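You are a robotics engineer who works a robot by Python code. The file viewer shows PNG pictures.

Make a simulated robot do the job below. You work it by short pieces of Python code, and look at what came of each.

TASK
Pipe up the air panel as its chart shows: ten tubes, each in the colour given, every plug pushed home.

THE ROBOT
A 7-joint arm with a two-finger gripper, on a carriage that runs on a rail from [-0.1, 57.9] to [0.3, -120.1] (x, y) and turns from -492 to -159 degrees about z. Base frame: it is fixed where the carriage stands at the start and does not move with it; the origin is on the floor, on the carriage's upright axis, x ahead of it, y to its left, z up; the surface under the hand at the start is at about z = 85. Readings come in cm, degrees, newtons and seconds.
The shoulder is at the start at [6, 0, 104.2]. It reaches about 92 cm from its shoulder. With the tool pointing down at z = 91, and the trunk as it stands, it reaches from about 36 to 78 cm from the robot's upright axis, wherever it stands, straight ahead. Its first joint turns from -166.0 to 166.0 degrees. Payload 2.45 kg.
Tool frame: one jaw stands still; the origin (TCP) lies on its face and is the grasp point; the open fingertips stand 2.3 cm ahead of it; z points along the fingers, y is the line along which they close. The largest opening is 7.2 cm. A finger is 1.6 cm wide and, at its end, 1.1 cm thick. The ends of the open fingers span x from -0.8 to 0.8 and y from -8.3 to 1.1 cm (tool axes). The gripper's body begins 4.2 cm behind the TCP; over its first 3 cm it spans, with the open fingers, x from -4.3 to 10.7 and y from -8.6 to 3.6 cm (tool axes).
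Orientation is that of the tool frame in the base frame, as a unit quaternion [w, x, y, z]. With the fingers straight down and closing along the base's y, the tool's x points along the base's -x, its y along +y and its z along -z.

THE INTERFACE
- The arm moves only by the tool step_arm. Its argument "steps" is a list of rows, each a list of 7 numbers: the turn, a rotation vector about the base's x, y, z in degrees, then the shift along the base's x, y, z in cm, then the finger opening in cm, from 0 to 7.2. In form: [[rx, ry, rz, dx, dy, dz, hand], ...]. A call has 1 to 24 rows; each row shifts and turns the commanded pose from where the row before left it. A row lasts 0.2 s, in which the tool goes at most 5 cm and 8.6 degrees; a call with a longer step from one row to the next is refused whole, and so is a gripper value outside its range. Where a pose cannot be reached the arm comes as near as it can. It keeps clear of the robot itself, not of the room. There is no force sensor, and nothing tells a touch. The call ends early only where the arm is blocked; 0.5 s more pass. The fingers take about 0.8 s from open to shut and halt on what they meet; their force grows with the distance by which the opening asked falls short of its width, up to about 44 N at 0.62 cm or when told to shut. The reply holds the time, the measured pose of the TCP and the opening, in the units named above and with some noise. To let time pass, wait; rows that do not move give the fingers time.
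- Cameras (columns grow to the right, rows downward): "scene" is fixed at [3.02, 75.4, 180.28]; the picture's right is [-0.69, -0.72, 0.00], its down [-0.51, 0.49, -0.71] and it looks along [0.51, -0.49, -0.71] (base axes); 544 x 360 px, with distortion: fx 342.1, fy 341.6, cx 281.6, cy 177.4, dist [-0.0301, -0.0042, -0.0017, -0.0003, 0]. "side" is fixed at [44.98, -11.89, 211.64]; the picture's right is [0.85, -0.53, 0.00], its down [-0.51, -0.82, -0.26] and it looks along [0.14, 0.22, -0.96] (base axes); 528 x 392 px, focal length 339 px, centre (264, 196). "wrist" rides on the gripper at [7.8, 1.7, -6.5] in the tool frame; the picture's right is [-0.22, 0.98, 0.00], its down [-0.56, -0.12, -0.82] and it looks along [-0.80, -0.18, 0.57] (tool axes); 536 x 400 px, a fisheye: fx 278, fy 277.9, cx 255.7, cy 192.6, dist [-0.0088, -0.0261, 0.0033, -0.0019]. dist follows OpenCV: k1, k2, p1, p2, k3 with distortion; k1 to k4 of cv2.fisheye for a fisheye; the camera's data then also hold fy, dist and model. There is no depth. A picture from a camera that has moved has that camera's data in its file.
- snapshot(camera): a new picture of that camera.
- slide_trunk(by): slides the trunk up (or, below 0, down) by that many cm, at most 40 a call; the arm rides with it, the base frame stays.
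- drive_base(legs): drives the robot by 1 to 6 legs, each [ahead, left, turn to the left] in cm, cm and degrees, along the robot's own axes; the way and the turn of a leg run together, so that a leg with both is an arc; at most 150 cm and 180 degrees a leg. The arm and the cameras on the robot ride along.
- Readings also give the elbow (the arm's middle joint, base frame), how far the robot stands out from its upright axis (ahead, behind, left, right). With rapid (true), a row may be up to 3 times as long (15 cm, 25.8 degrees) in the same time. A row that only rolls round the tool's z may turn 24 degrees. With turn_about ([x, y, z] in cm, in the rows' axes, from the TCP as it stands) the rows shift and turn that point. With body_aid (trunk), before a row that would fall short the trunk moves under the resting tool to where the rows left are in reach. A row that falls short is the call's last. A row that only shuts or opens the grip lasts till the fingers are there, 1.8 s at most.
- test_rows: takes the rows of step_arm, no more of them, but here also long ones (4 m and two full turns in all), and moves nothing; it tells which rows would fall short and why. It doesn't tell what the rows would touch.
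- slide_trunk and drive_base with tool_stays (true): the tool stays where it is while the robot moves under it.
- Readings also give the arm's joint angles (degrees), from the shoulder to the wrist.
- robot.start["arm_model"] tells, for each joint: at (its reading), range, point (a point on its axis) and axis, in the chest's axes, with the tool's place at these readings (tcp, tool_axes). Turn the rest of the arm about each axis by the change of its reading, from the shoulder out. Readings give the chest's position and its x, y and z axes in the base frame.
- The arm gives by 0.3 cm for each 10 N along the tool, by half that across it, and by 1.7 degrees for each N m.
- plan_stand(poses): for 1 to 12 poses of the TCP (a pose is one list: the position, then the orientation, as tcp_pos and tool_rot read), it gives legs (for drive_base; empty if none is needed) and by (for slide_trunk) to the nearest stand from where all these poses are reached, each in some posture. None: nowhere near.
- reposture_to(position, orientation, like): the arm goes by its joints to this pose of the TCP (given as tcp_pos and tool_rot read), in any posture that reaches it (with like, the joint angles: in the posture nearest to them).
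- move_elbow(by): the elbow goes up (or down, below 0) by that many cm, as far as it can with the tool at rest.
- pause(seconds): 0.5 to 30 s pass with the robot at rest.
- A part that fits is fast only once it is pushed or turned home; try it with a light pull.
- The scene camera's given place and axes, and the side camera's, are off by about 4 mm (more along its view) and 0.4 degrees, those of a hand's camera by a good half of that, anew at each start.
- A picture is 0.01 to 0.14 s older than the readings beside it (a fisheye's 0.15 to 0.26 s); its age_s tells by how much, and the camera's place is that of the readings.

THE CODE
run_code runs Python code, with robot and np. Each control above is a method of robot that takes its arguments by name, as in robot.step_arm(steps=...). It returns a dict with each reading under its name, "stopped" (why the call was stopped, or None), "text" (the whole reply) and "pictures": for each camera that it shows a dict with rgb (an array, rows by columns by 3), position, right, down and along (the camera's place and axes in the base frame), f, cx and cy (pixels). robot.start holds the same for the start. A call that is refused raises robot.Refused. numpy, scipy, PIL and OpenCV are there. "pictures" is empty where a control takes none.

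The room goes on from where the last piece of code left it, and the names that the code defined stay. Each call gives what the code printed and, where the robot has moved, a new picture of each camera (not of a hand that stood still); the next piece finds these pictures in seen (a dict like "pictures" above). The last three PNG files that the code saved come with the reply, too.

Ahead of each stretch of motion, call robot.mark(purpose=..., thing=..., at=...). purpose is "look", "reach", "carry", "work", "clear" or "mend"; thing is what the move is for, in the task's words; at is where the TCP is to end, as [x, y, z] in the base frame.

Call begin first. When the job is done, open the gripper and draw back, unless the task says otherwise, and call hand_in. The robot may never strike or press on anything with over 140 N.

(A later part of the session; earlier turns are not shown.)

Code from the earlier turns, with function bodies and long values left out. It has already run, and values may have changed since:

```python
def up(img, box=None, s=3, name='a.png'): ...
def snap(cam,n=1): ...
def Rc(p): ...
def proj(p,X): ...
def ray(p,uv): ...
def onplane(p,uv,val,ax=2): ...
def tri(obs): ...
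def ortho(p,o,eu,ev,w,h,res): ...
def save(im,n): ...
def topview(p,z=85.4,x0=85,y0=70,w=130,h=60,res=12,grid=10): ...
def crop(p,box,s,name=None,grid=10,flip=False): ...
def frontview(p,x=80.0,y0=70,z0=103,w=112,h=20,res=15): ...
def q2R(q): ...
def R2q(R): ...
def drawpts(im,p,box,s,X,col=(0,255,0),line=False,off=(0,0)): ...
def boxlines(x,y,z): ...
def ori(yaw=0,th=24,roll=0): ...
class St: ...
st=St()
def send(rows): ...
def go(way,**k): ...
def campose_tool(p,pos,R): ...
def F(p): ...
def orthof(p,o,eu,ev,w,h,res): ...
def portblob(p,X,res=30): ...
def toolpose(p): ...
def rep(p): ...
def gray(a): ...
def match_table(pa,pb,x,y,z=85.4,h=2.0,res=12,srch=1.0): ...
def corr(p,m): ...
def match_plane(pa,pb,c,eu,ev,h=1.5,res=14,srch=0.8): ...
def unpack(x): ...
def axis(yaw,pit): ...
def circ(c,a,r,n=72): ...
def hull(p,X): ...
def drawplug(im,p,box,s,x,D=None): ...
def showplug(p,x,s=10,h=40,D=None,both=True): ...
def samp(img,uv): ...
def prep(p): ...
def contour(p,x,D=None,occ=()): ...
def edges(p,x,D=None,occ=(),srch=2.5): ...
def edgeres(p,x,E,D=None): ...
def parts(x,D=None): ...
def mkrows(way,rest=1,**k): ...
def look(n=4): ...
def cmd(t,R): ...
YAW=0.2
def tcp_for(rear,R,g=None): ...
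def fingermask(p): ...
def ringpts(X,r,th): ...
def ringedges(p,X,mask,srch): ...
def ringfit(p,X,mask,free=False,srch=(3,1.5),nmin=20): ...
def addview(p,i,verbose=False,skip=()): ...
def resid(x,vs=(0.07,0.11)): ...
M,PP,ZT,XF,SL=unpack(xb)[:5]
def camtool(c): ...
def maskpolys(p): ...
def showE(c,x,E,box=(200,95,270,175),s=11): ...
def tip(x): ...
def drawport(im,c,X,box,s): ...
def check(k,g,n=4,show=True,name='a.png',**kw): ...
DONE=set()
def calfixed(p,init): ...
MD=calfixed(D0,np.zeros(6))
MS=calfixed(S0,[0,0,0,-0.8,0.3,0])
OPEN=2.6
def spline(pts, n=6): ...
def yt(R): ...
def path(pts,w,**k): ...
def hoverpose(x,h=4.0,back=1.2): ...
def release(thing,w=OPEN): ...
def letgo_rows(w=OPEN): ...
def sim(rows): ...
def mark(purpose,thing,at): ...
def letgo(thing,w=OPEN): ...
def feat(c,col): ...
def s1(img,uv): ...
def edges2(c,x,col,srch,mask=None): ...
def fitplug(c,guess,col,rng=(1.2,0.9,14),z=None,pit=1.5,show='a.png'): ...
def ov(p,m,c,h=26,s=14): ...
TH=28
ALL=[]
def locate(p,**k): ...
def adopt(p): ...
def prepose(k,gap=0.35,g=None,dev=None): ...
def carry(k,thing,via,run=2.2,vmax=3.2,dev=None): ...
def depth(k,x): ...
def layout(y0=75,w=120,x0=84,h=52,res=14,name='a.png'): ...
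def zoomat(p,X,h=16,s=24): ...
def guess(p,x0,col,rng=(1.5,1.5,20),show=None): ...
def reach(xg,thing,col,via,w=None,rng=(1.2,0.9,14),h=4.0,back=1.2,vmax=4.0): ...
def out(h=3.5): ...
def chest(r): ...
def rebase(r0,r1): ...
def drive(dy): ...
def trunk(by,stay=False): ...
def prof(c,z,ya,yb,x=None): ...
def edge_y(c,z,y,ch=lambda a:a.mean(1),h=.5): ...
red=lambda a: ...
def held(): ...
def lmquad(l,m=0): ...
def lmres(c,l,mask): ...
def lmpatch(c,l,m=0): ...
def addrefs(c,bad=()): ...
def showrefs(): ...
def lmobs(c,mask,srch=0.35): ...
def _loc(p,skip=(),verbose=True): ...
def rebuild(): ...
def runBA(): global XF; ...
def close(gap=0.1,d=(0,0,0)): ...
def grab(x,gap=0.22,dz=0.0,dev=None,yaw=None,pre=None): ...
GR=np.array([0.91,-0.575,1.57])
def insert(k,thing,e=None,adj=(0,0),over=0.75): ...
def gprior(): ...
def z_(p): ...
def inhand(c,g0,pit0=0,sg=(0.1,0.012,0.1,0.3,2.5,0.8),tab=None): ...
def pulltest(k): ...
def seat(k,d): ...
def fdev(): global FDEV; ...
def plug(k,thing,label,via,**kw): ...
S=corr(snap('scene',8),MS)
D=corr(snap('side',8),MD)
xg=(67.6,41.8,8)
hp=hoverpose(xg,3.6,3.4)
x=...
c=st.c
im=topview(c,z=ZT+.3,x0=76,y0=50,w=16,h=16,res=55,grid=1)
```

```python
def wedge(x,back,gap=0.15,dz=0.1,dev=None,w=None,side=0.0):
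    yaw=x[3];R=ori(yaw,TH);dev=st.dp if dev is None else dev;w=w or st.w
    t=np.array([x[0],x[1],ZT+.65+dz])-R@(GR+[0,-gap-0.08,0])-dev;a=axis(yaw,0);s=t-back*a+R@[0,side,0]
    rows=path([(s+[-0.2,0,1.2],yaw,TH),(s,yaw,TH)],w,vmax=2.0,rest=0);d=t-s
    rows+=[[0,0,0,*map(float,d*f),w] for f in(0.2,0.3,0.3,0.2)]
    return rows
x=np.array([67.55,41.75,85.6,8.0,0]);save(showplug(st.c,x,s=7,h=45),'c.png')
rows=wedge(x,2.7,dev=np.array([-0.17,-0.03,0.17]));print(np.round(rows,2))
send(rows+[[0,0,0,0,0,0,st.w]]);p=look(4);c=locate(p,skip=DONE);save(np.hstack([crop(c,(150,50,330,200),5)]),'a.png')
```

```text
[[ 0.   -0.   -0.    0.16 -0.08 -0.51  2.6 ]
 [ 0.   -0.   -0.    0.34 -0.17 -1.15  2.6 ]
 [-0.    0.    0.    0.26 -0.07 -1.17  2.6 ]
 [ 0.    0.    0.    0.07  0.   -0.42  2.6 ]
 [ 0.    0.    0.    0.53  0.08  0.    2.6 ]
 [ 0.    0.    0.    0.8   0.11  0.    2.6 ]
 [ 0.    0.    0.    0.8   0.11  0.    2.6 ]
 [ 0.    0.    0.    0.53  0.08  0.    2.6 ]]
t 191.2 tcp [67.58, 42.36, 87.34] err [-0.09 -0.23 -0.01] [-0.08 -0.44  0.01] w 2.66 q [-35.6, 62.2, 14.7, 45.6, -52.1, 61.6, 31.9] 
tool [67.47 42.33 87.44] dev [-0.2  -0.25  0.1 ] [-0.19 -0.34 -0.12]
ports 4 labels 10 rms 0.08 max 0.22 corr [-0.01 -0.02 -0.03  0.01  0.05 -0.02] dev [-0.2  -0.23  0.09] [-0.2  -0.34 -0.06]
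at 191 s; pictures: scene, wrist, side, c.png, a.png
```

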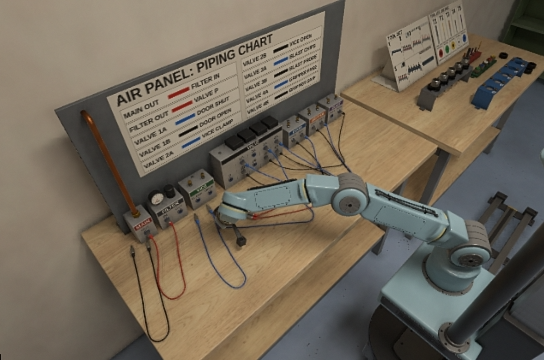

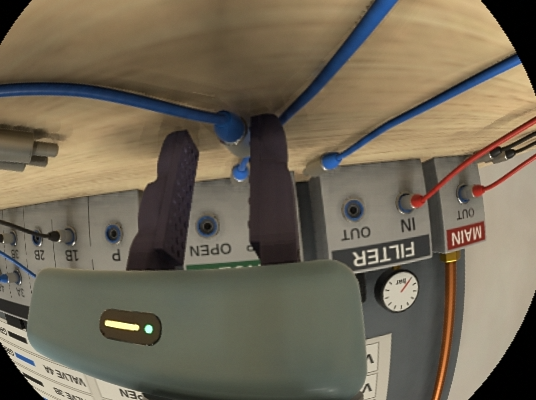

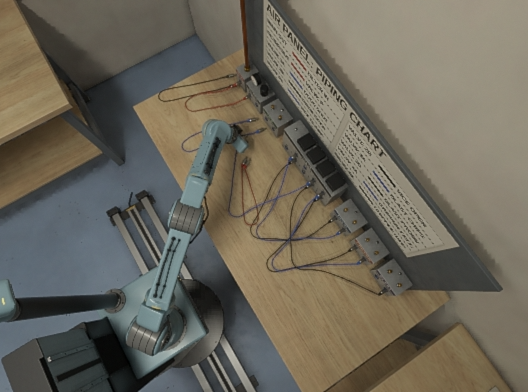

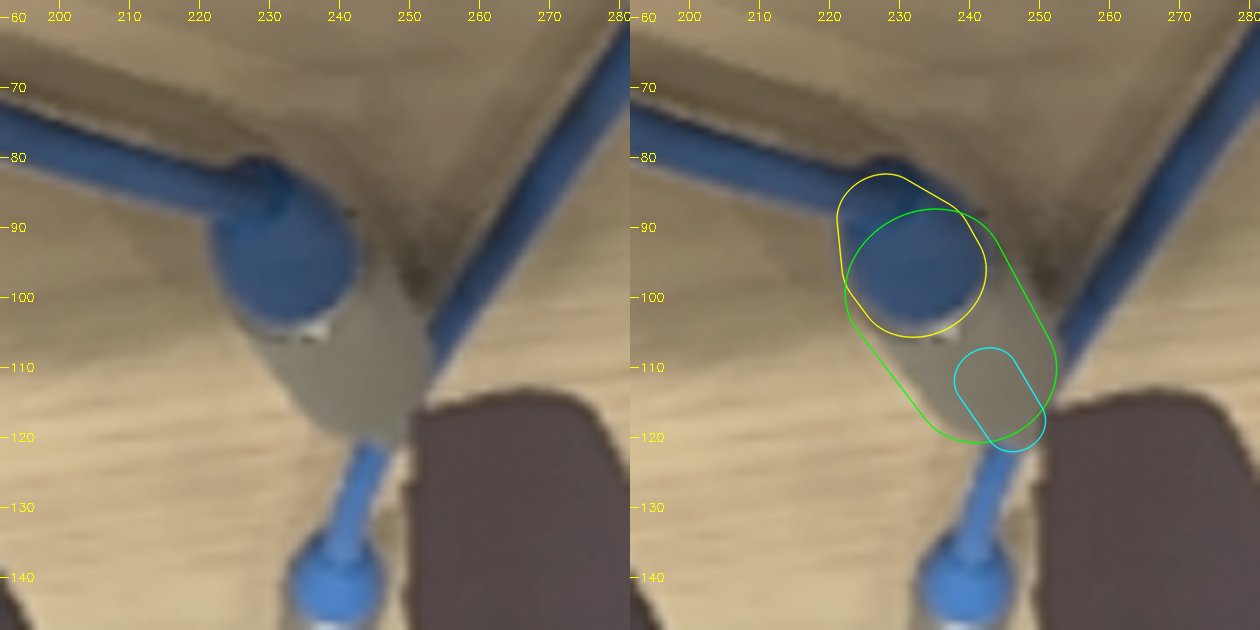

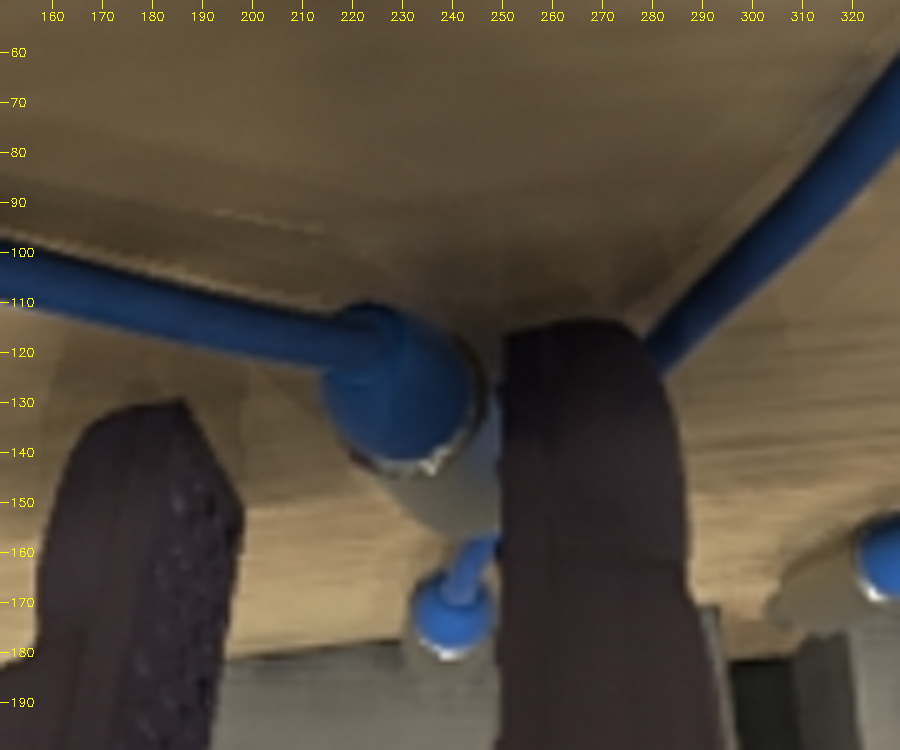

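```python
v=close(0.03)
ok=1.05<st.r['width']<1.22 and np.abs(v[:3]-GR).max()<0.25 and abs(v[4])<4
print(ok)
via=[(st.p+[-1.2,-0.6,6],8,TH),(np.array([60,35,98.]),6,TH),(np.array([46,18,100.]),3,TH),(np.array([47,-3,100.]),1,TH),(np.array([62,-21,99.5]),YAW,TH),(np.array([73,-28.8,95.5]),YAW,TH)]
FDEV=np.array([-0.1,-0.25,0.1])
pe=prepose('CHIPS');rows=path(via+[(pe-[1.6,0,0],YAW,TH)],0.0,vmax=3.8,rest=0);print(len(rows),pe)
R_=np.array(rows);big=[list(map(float,np.r_[R_[i:i+2,:6].sum(0),0])) for i in range(0,len(R_),2)]+[[0,0,0,4.5,0,0,0]]
print(robot.test_rows(steps=big)['text'])
```

```text
t 192.1 tcp [67.57, 42.35, 87.33] err [-0.11 -0.21 -0.02] [-0.11 -0.8   0.23] w 1.16 q [-35.5, 61.9, 14.7, 46.2, -52.2, 60.9, 32.2] 
tool [67.49 42.32 87.42] dev [-0.19 -0.23  0.07] [-0.06 -0.58  0.31]
ports 3 labels 11 rms 0.08 max 0.28 corr [ 0.04  0.   -0.03 -0.01  0.04 -0.04] dev [-0.19 -0.16  0.09] [-0.09 -0.59  0.35]
grip [ 0.95 -0.58  1.54  0.4   1.37  0.37] plug [67.48 41.8  85.63  8.75  1.94]
True
28 [ 77.11778269 -29.12067359  90.6470273 ]
every row is in reach
at 192 s; pictures: scene, wrist, side, a.png
```

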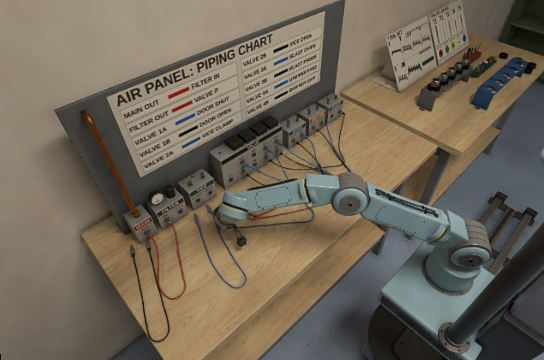

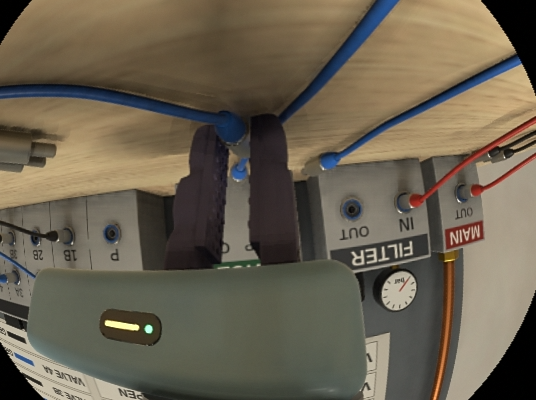

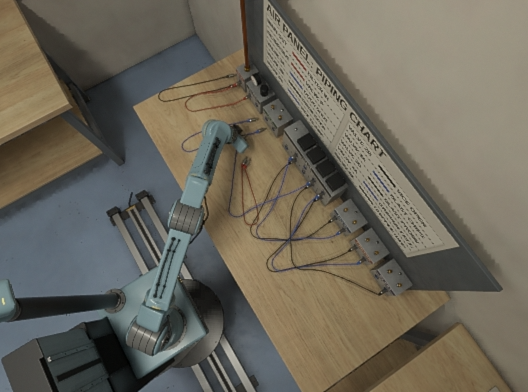

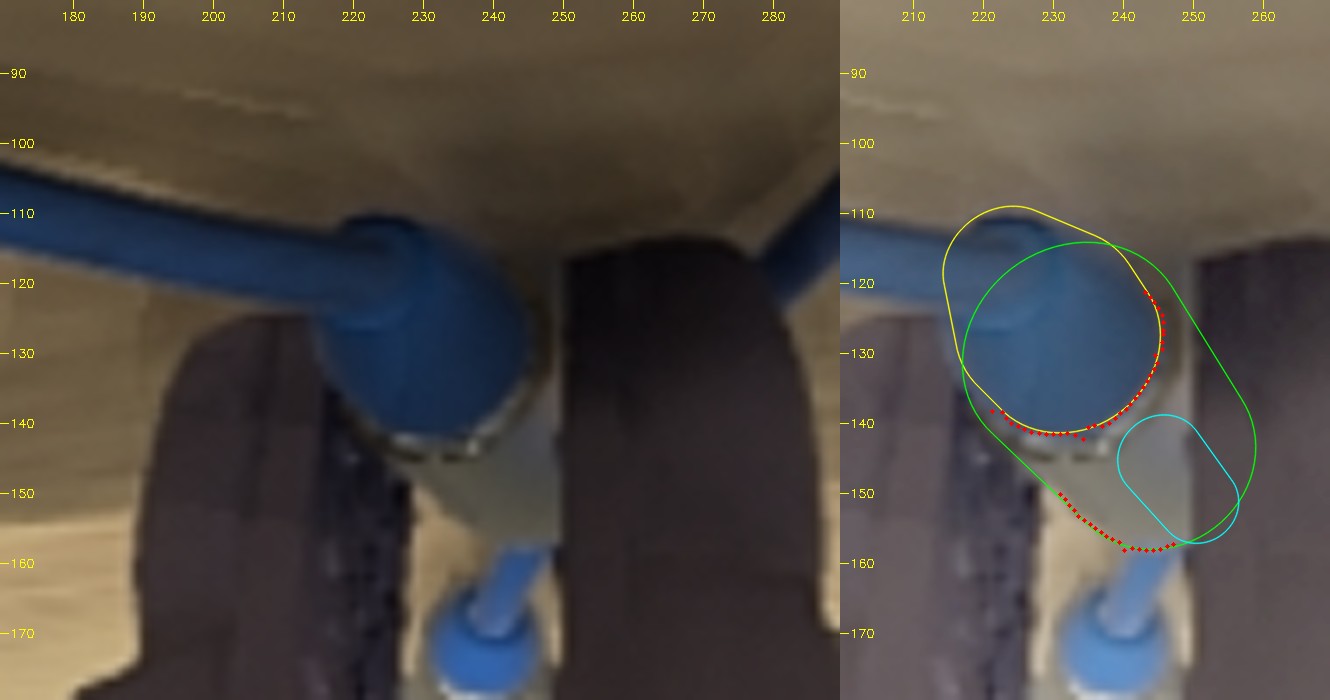

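```python
mark('carry','blue tube, plug into BLAST CHIPS',pe+[1.85,0,0])
rows=path(via[:4]+[(np.array([57,-15,99.7]),YAW,TH)],0.0,vmax=3.8,rest=0);print(len(rows));send(rows)
layout(y0=55,w=95,res=16,h=48,name='b.png')
```

```text
21
t 196.7 tcp [56.87, -15.06, 99.65] err [-0.13 -0.06 -0.05] [-0.33 -0.6   0.19] w 1.13 q [19.8, 16.2, 6.4, 109.3, 2.8, 31.5, -31.2]
at 197 s; pictures: scene, wrist, side, b.png
```

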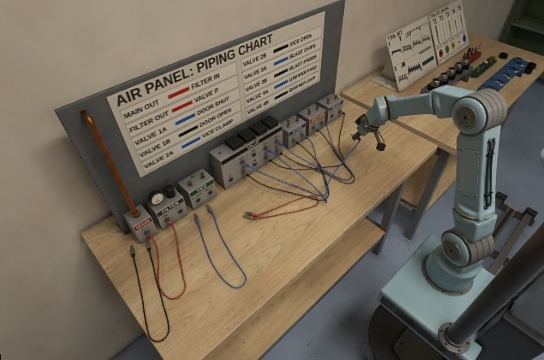

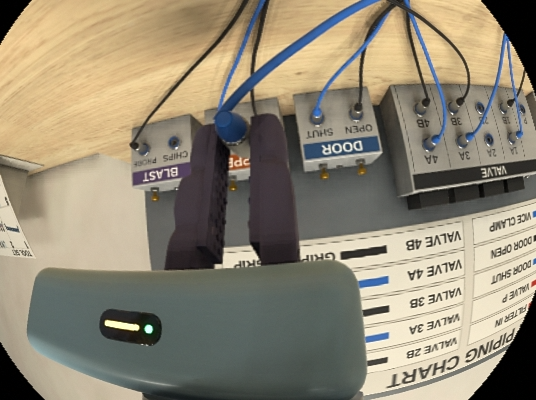

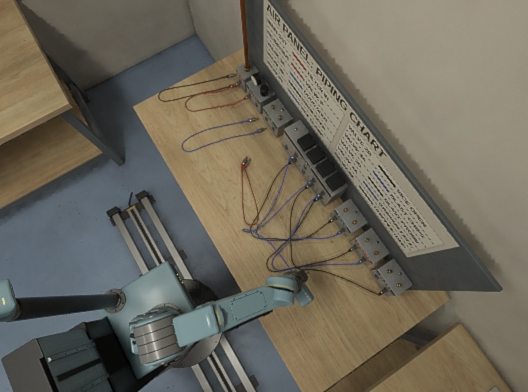

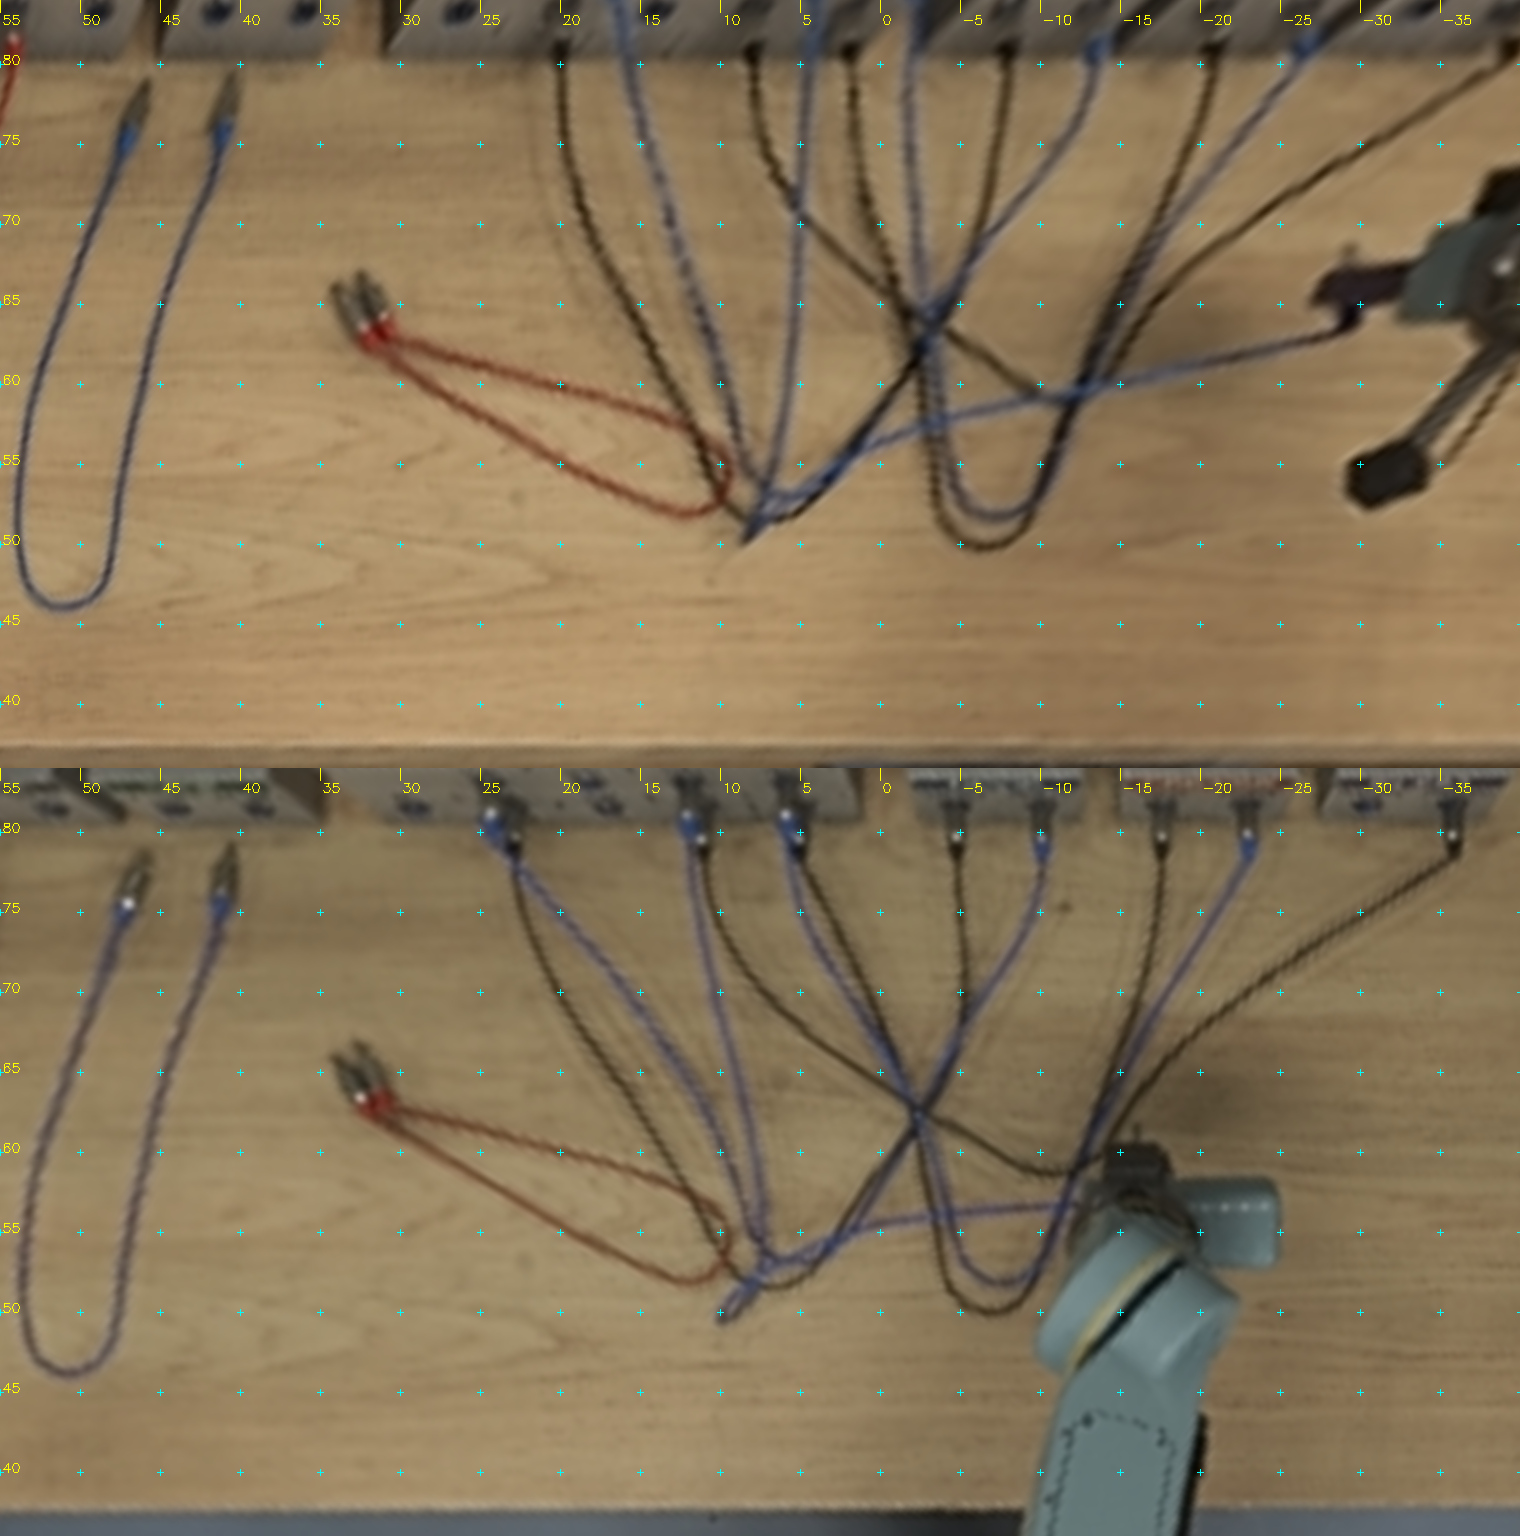

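```python
S=corr(snap('scene',12),MS);D=corr(snap('side',12),MD)
save(np.hstack([topview(p,z=ZT+.4,x0=64,y0=18,w=22,h=20,res=40,grid=5) for p in(S,D)]),'a.png')
p=look(4);c=locate(p,skip=DONE)
save(crop(c,(330,0,536,120),7),'b.png')
```

```text
tool [ 56.72 -15.12  99.64] dev [-0.28 -0.12 -0.06] [-0.34 -0.46  0.16]
ports 1 labels 12 rms 0.07 max 0.27 corr [ 0.22  0.04 -0.13 -0.01  0.06  0.02] dev [-0.33  0.15  0.03] [-0.32 -0.48  0.22]
at 197 s; pictures: a.png, b.png
```

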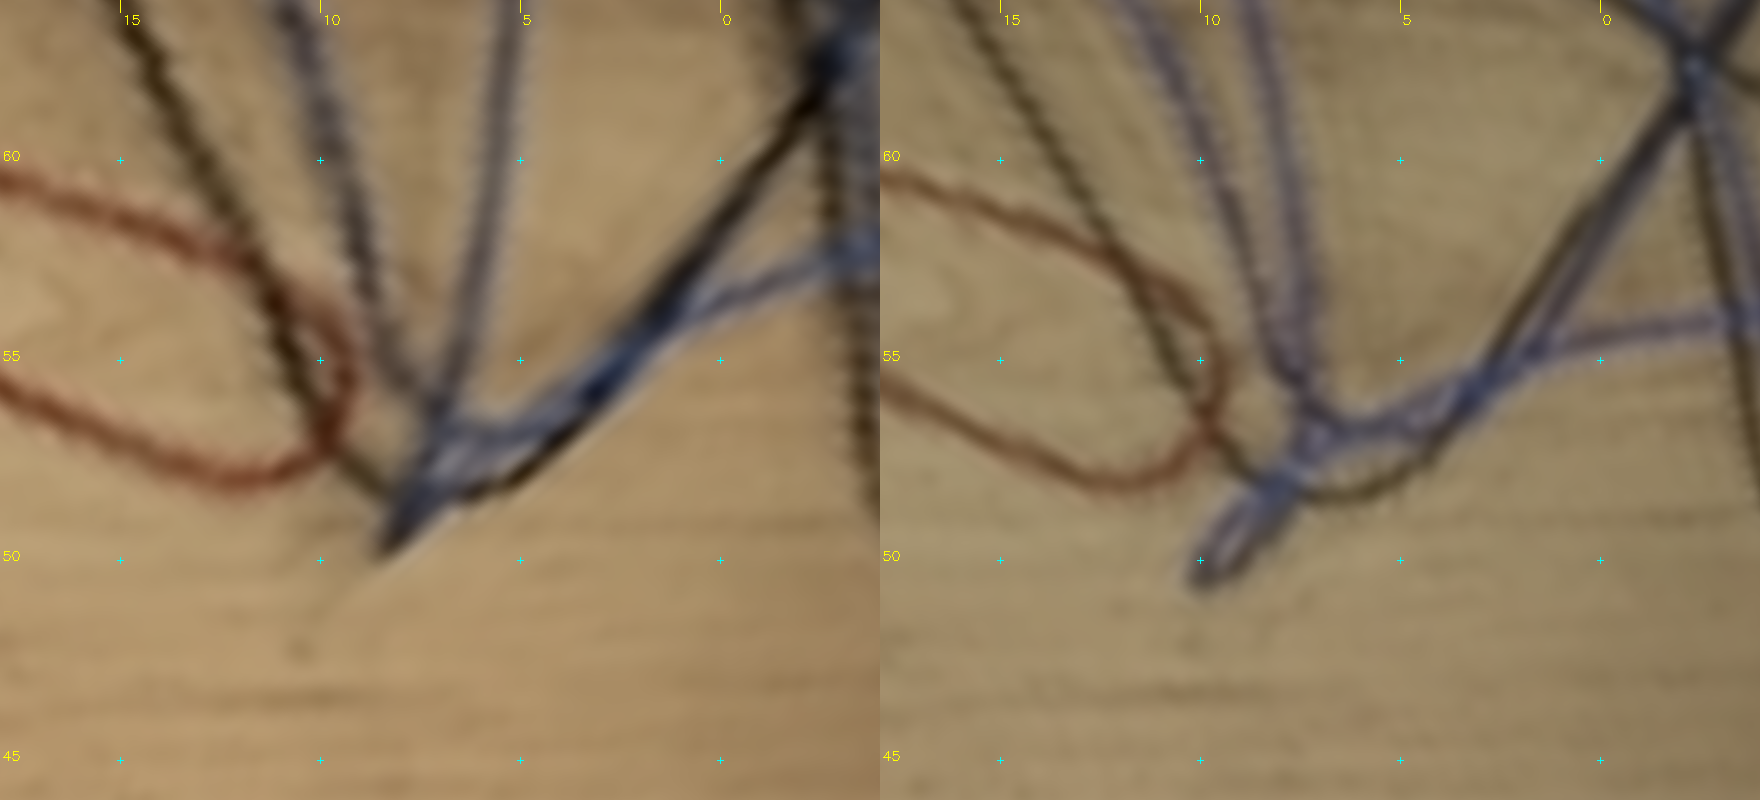

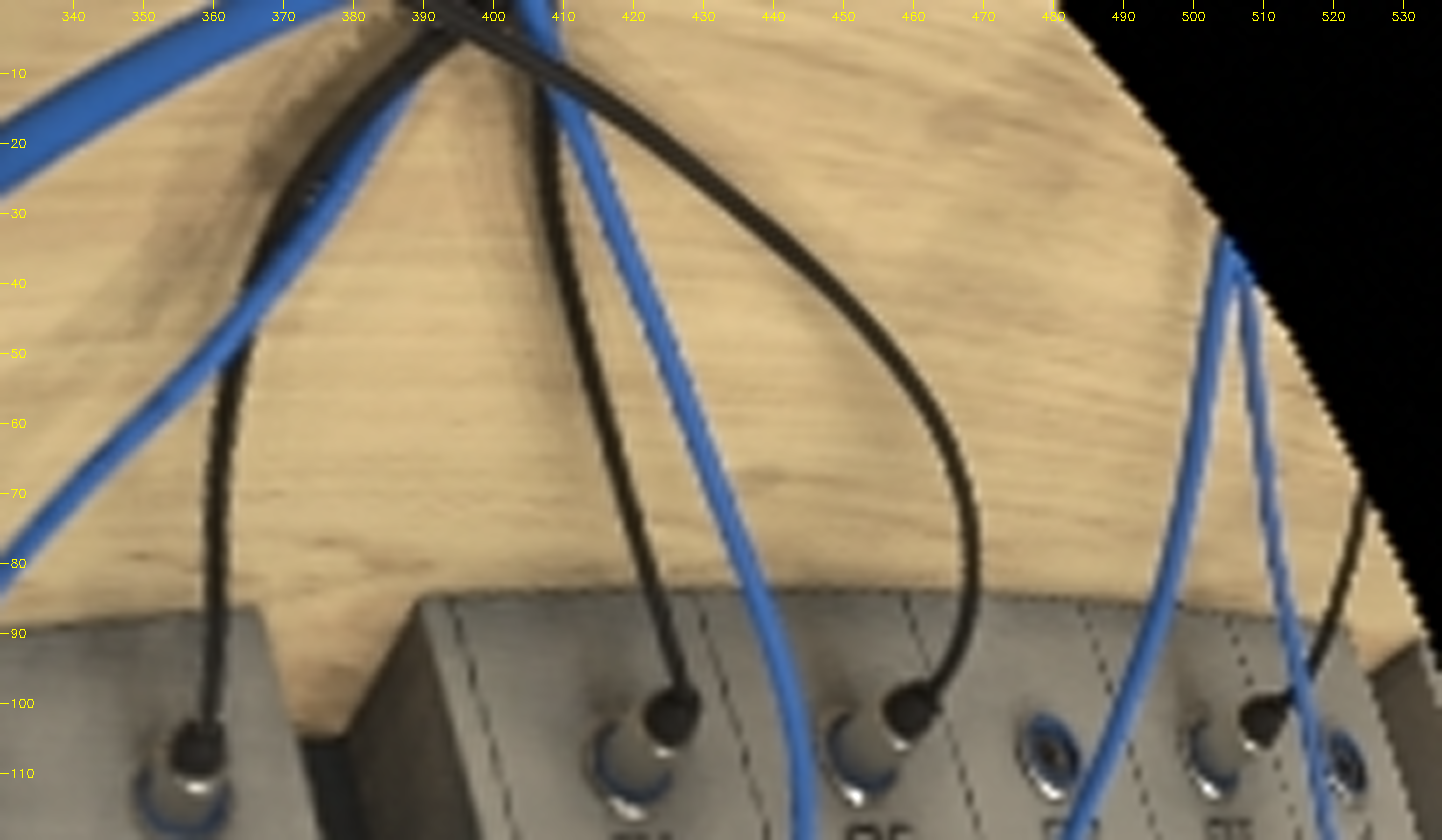

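```python
via2=[(np.array([65,-23,98.5]),YAW,TH),(np.array([73,-28.8,95]),YAW,TH)]
rows=path(via2+[(pe-[1.6,0,0],YAW,TH)],0.0,vmax=3.2,rest=0)
t=robot.test_rows(steps=rows+[[0,0,0,4.5,0,0,0]])['text'];print(t)
if 'every row is in reach' in t: plug('CHIPS','blue tube','BLAST CHIPS',via2,vmax=3.2,run=1.6)
```

```text
every row is in reach
t 199.5 tcp [76.87, -29.38, 90.55] err [-0.25 -0.26 -0.1 ] [-0.44 -0.71  0.16] w 1.13 q [23.9, 54.7, 4.5, 54.8, -3.9, 51.5, -41.7] 
tool [ 76.81 -29.45  90.64] dev [-0.31 -0.33 -0.01] [-0.41 -0.58  0.08]
ports 0 labels 6 rms 0.16 max 0.39 corr [-0.07 -0.16 -0.    0.02 -0.01 -0.02] dev [-0.31 -0.35 -0.17] [-0.43 -0.56  0.07]
grip [ 0.93 -0.58  1.56  0.32  1.26  0.26] plug [ 76.73 -30.07  88.67   0.6    1.81] tip-port [-0.52 -0.1  -0.21]
t 200.4 tcp [78.16, -29.21, 90.74] err [-0.43 -0.19 -0.12] [-0.28 -0.13 -0.03] w 1.13 q [22.7, 57.4, 3.4, 48.6, -5.6, 56.0, -41.5] 
tool [ 78.1  -29.31  90.77] dev [-0.49 -0.3  -0.08] [-0.47 -0.1  -0.07]
ports 0 labels 6 rms 0.18 max 0.47 corr [-0.1  -0.04 -0.01  0.01 -0.01 -0.01] dev [-0.49 -0.37 -0.12] [-0.48 -0.09 -0.07]
grip [ 0.96 -0.58  1.53  0.2   1.96  0.38] plug [ 77.98 -29.98  88.93   0.35   2.04] tip-port [ 0.72 -0.03  0.07]
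t 201.5 tcp [78.8, -29.3, 90.81] err [-1.06 -0.28 -0.05] [ 0.19  0.71 -0.03] w 1.13 q [22.3, 59.8, 2.8, 43.3, -6.9, 60.8, -42.2] 
tool [ 78.62 -29.28  90.8 ] dev [-1.24 -0.26 -0.05] [ 0.28  0.86 -0.05]
ports 0 labels 6 rms 0.29 max 0.53 corr [-0.12 -0.04  0.2  -0.   -0.03 -0.05] dev [-1.04 -0.39 -0.13] [ 0.23  0.87 -0.07]
grip [ 0.97 -0.57  1.53  0.22  1.18  0.38] plug [ 78.65 -29.98  88.93   0.34   0.31] tip-port [ 1.4  -0.03 -0.03]
t 202.2 tcp [78.73, -29.2, 90.74] err [-0.   -0.18 -0.12] [-0.22 -0.6   0.22] w 1.13 q [22.8, 58.2, 3.6, 46.9, -5.6, 56.7, -41.9] 
tool [ 78.66 -29.32  90.65] dev [-0.08 -0.3  -0.21] [-0.16 -0.46  0.22]
ports 0 labels 6 rms 0.17 max 0.51 corr [-0.08  0.1   0.13 -0.01 -0.03  0.01] dev [ 0.08 -0.4  -0.13] [-0.16 -0.47  0.19]
grip [ 0.97 -0.58  1.54  0.12  1.72  0.54] plug [ 78.7  -30.    88.91   0.52   2.2 ] tip-port [ 1.45 -0.04  0.06]
HOLDS [ 0.04 -0.02 -0.  ]
at 202 s; pictures: scene, wrist, side, a.png
```

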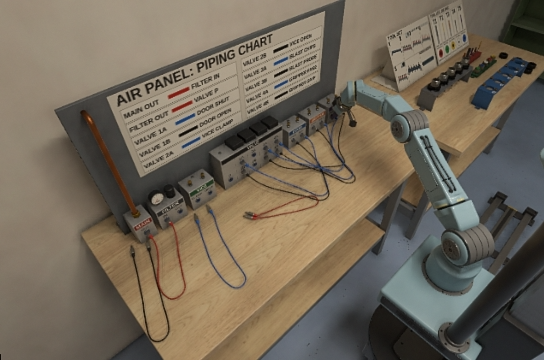

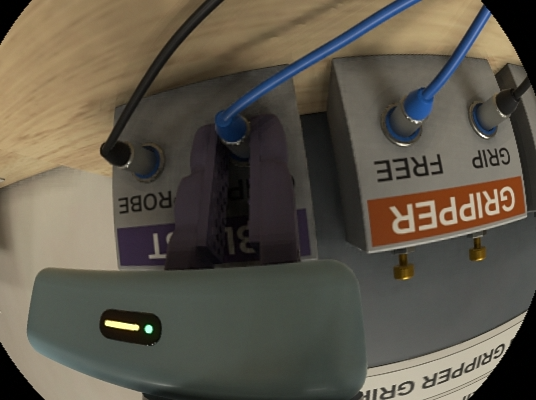

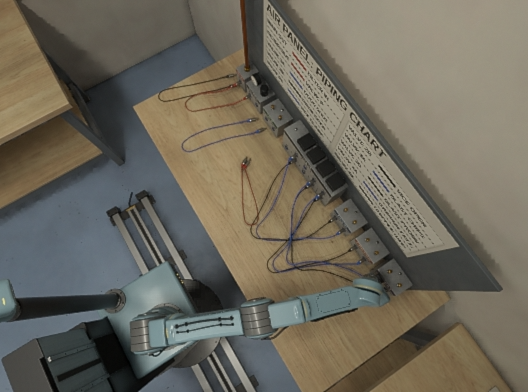

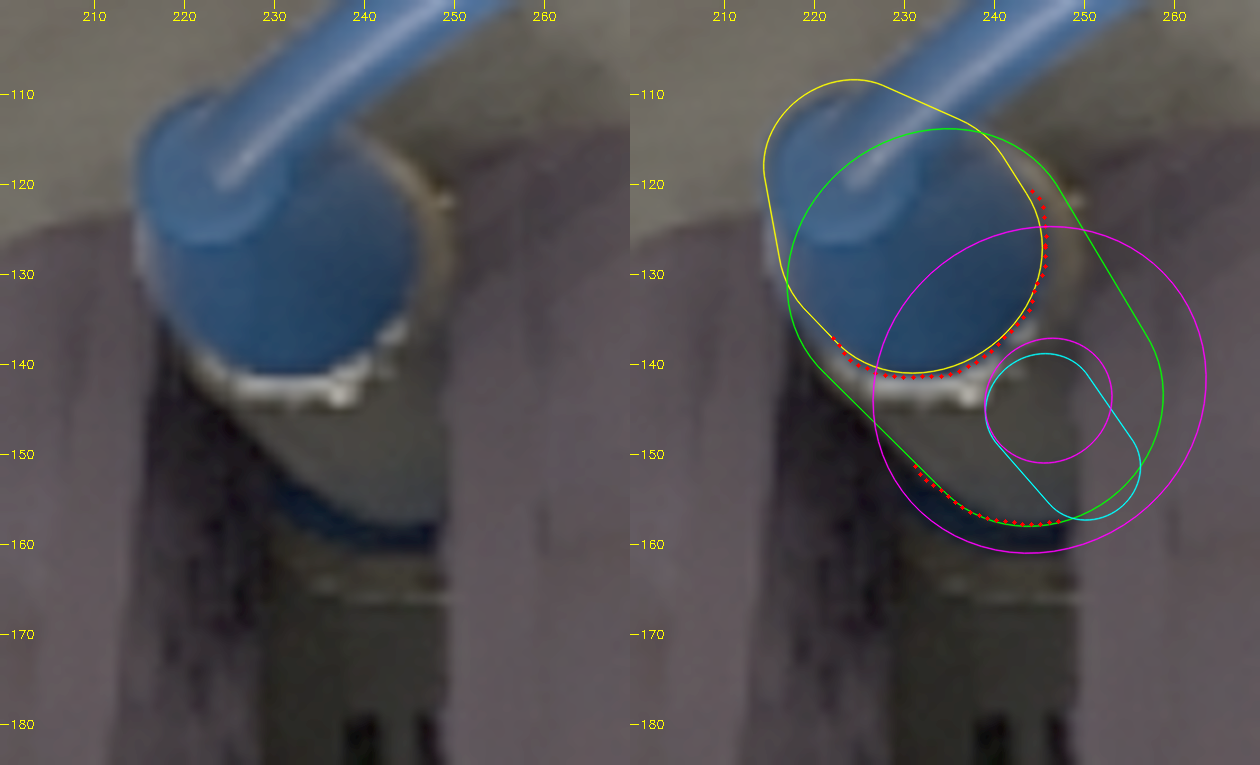

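```python
keep=(st.dp.copy(),st.c)
idx=[i for i in range(len(ALL)) if 30<ALL[i]['position'][1]<50];print([(i,ALL[i]['position'].round(1)) for i in idx])
CS={i:_loc(ALL[i],skip=DONE,verbose=False) for i in idx};st.dp,st.c=keep
ims=[topview(CS[i],z=ZT+.65,x0=70,y0=38,w=12,h=12,res=50,grid=1) for i in idx[:3]]
S=corr(snap('scene',12),MS);D=corr(snap('side',12),MD)
ims2=[topview(p,z=ZT+.65,x0=70,y0=38,w=12,h=12,res=50,grid=1) for p in(S,D)]
save(np.vstack([np.hstack(ims),np.hstack(ims2+[ims2[0]*0])]),'a.png')
save(crop(CS[idx[0]],(0,0,190,110),8),'b.png')
```

```text
[(18, array([56.5, 38.1, 92.9])), (19, array([58. , 37.9, 89.3])), (24, array([53.9, 43. , 92.6])), (25, array([57.4, 42.8, 89.5])), (26, array([57.4, 42.7, 89.4]))]
at 202 s; pictures: a.png, b.png
```

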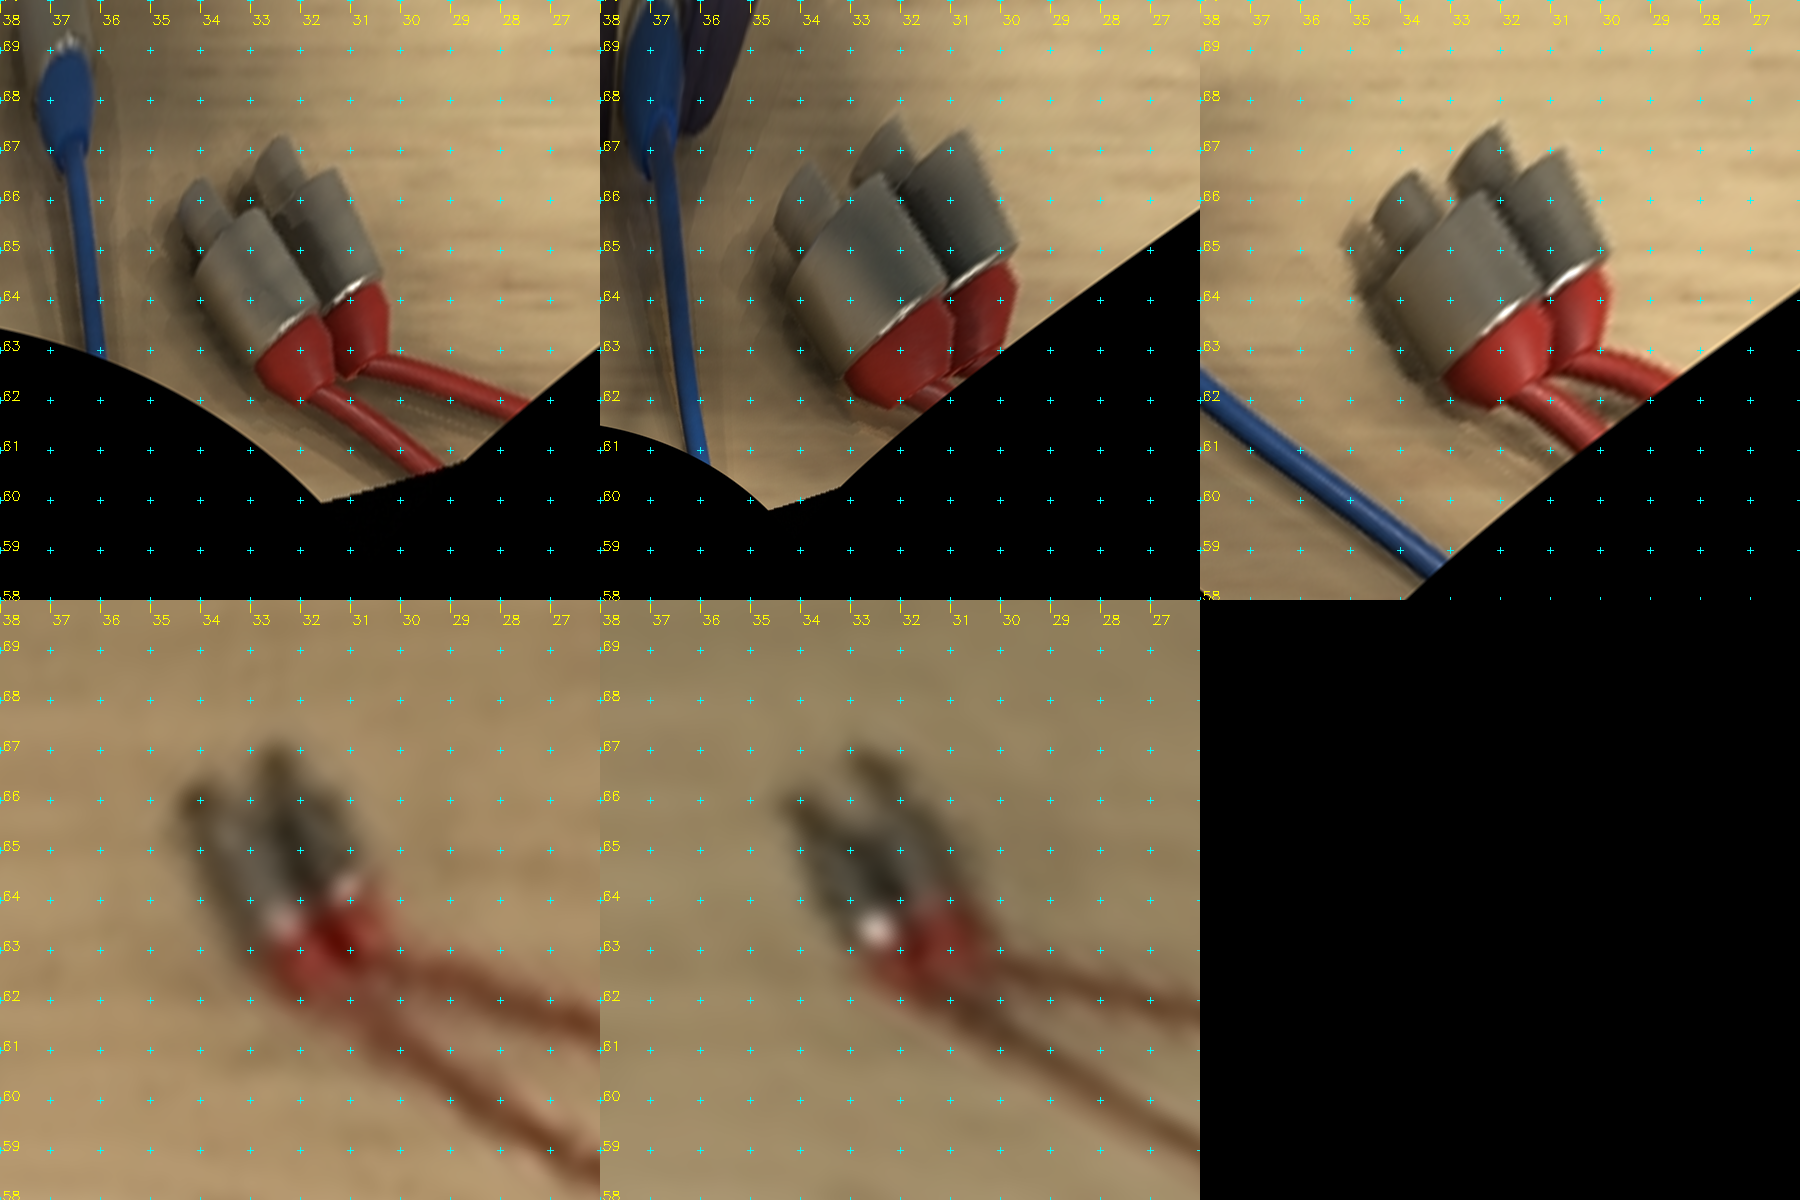

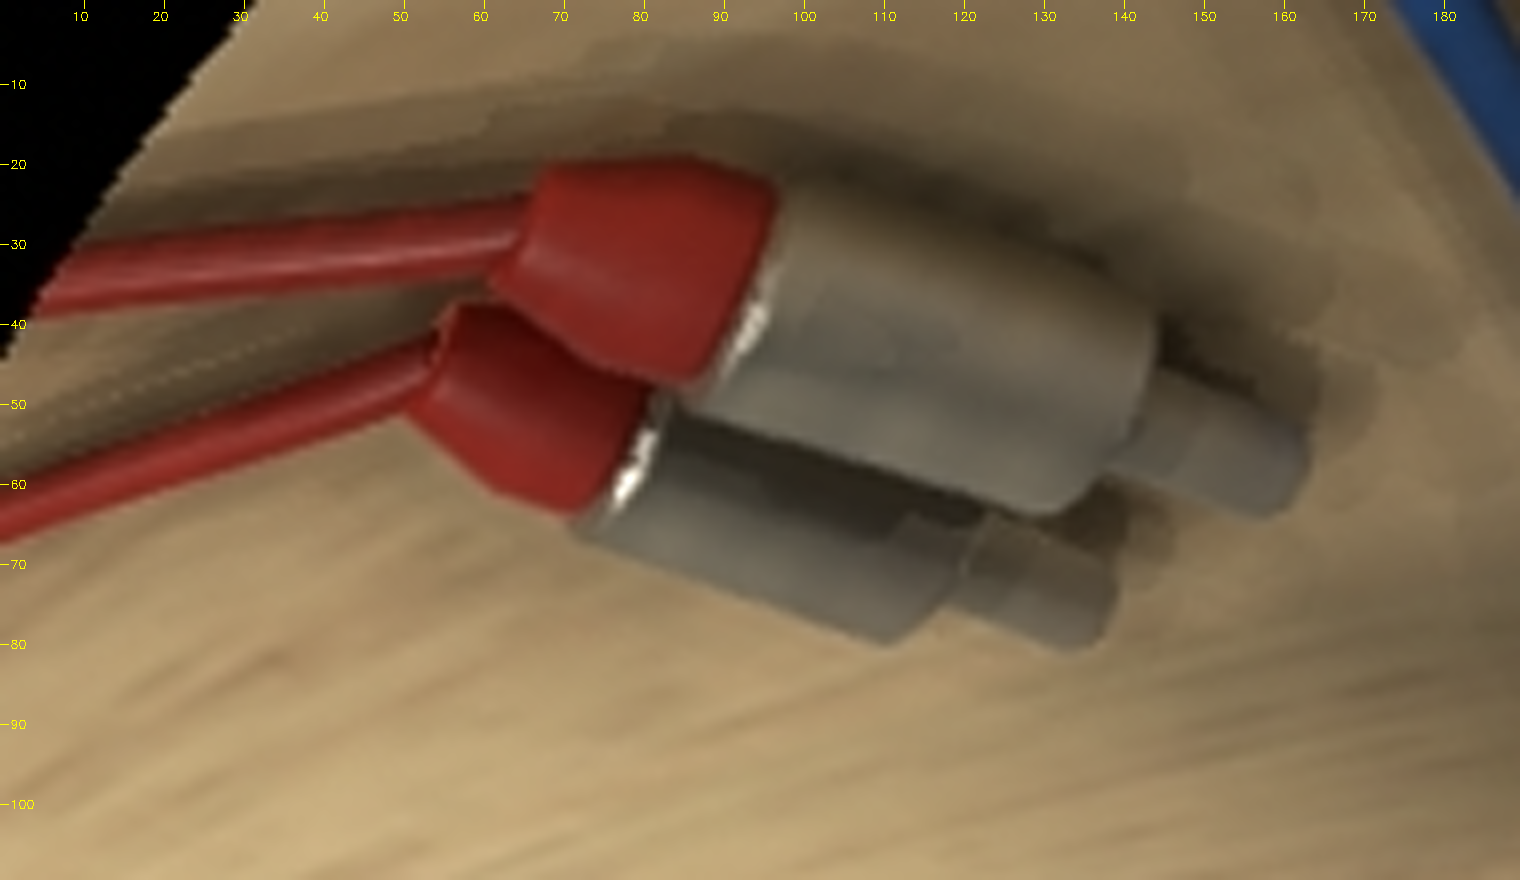

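```python
letgo('blue tube, plug in BLAST CHIPS')
xg=(63.45,31.83+0.575-0.87+0.0,28.5); xg=np.array([63.45,31.83,28.5]); xg[:2]+=(ori(28.5,TH)@[0,-0.875,0])[:2]
hp=hoverpose(xg); print(hp)
mark('reach','red tube, plug for VALVE P',hp+[1.2,0,-4])
send(path([out(4),(np.array([69,-24,100]),YAW,TH)],OPEN,vmax=4,rest=0))
r=drive(45.0); print(r['stopped'])
rows=path([(np.array([64.5,27,98]),15,TH),(hp+[-0.3,-0.3,2.5],27,TH),(hp,28.5,TH)],0.0,vmax=3.5)
t=robot.test_rows(steps=rows)['text'];print(t)
if 'every row is in reach' in t:
    send(rows);p=look(6);c=locate(p,skip=DONE)
    xa=fitplug(c,(63.1,32.45,31),'red',rng=(.4,.3,4),show='a.png');xb=fitplug(c,(63.8,31.2,26),'red',rng=(.4,.3,4),show='b.png')
```

```text
t 203.1 tcp [78.92, -29.32, 90.82] err [-0.06 -0.3  -0.04] [-0.22 -0.6   0.22] w 2.62 q [22.5, 58.7, 3.5, 45.8, -5.8, 57.5, -41.9] 
[62.45378343 31.61909853 90.9953228 ]
t 204.8 tcp [68.89, -24.11, 100.18] err [-0.11 -0.11  0.18] [-0.11 -0.6   0.24] w 2.62 q [23.2, 34.8, 4.8, 77.1, -2.5, 48.5, -39.2] 
robot [0.05, 40.97, 0.3] chest [-0.15, 40.82, 93.32] tcp [68.85, 21.2, 100.05] err [-0.09 -0.08  0.02] None t 207.7
None
every row is in reach
t 209.7 tcp [62.39, 31.41, 90.87] err [-0.06 -0.21 -0.13] [ 0.23 -0.62 -0.08] w 0.0 q [32.2, 32.9, 23.2, 101.4, 6.7, 31.4, -62.9] 
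tool [62.41 31.38 90.94] dev [-0.04 -0.24 -0.06] [ 0.17 -0.45 -0.14]
ports 5 labels 10 rms 0.06 max 0.18 corr [ 0.12 -0.   -0.07 -0.    0.02 -0.01] dev [-0.13 -0.11 -0.03] [ 0.16 -0.46 -0.12]
plug [63.12 32.4  85.6  31.99 -1.1 ] score 13.2 n 136 rms 0.37
plug [63.75 31.27 85.6  23.98 -0.19] score 14.6 n 146 rms 0.25
at 210 s; pictures: scene, wrist, side, a.png, b.png
```

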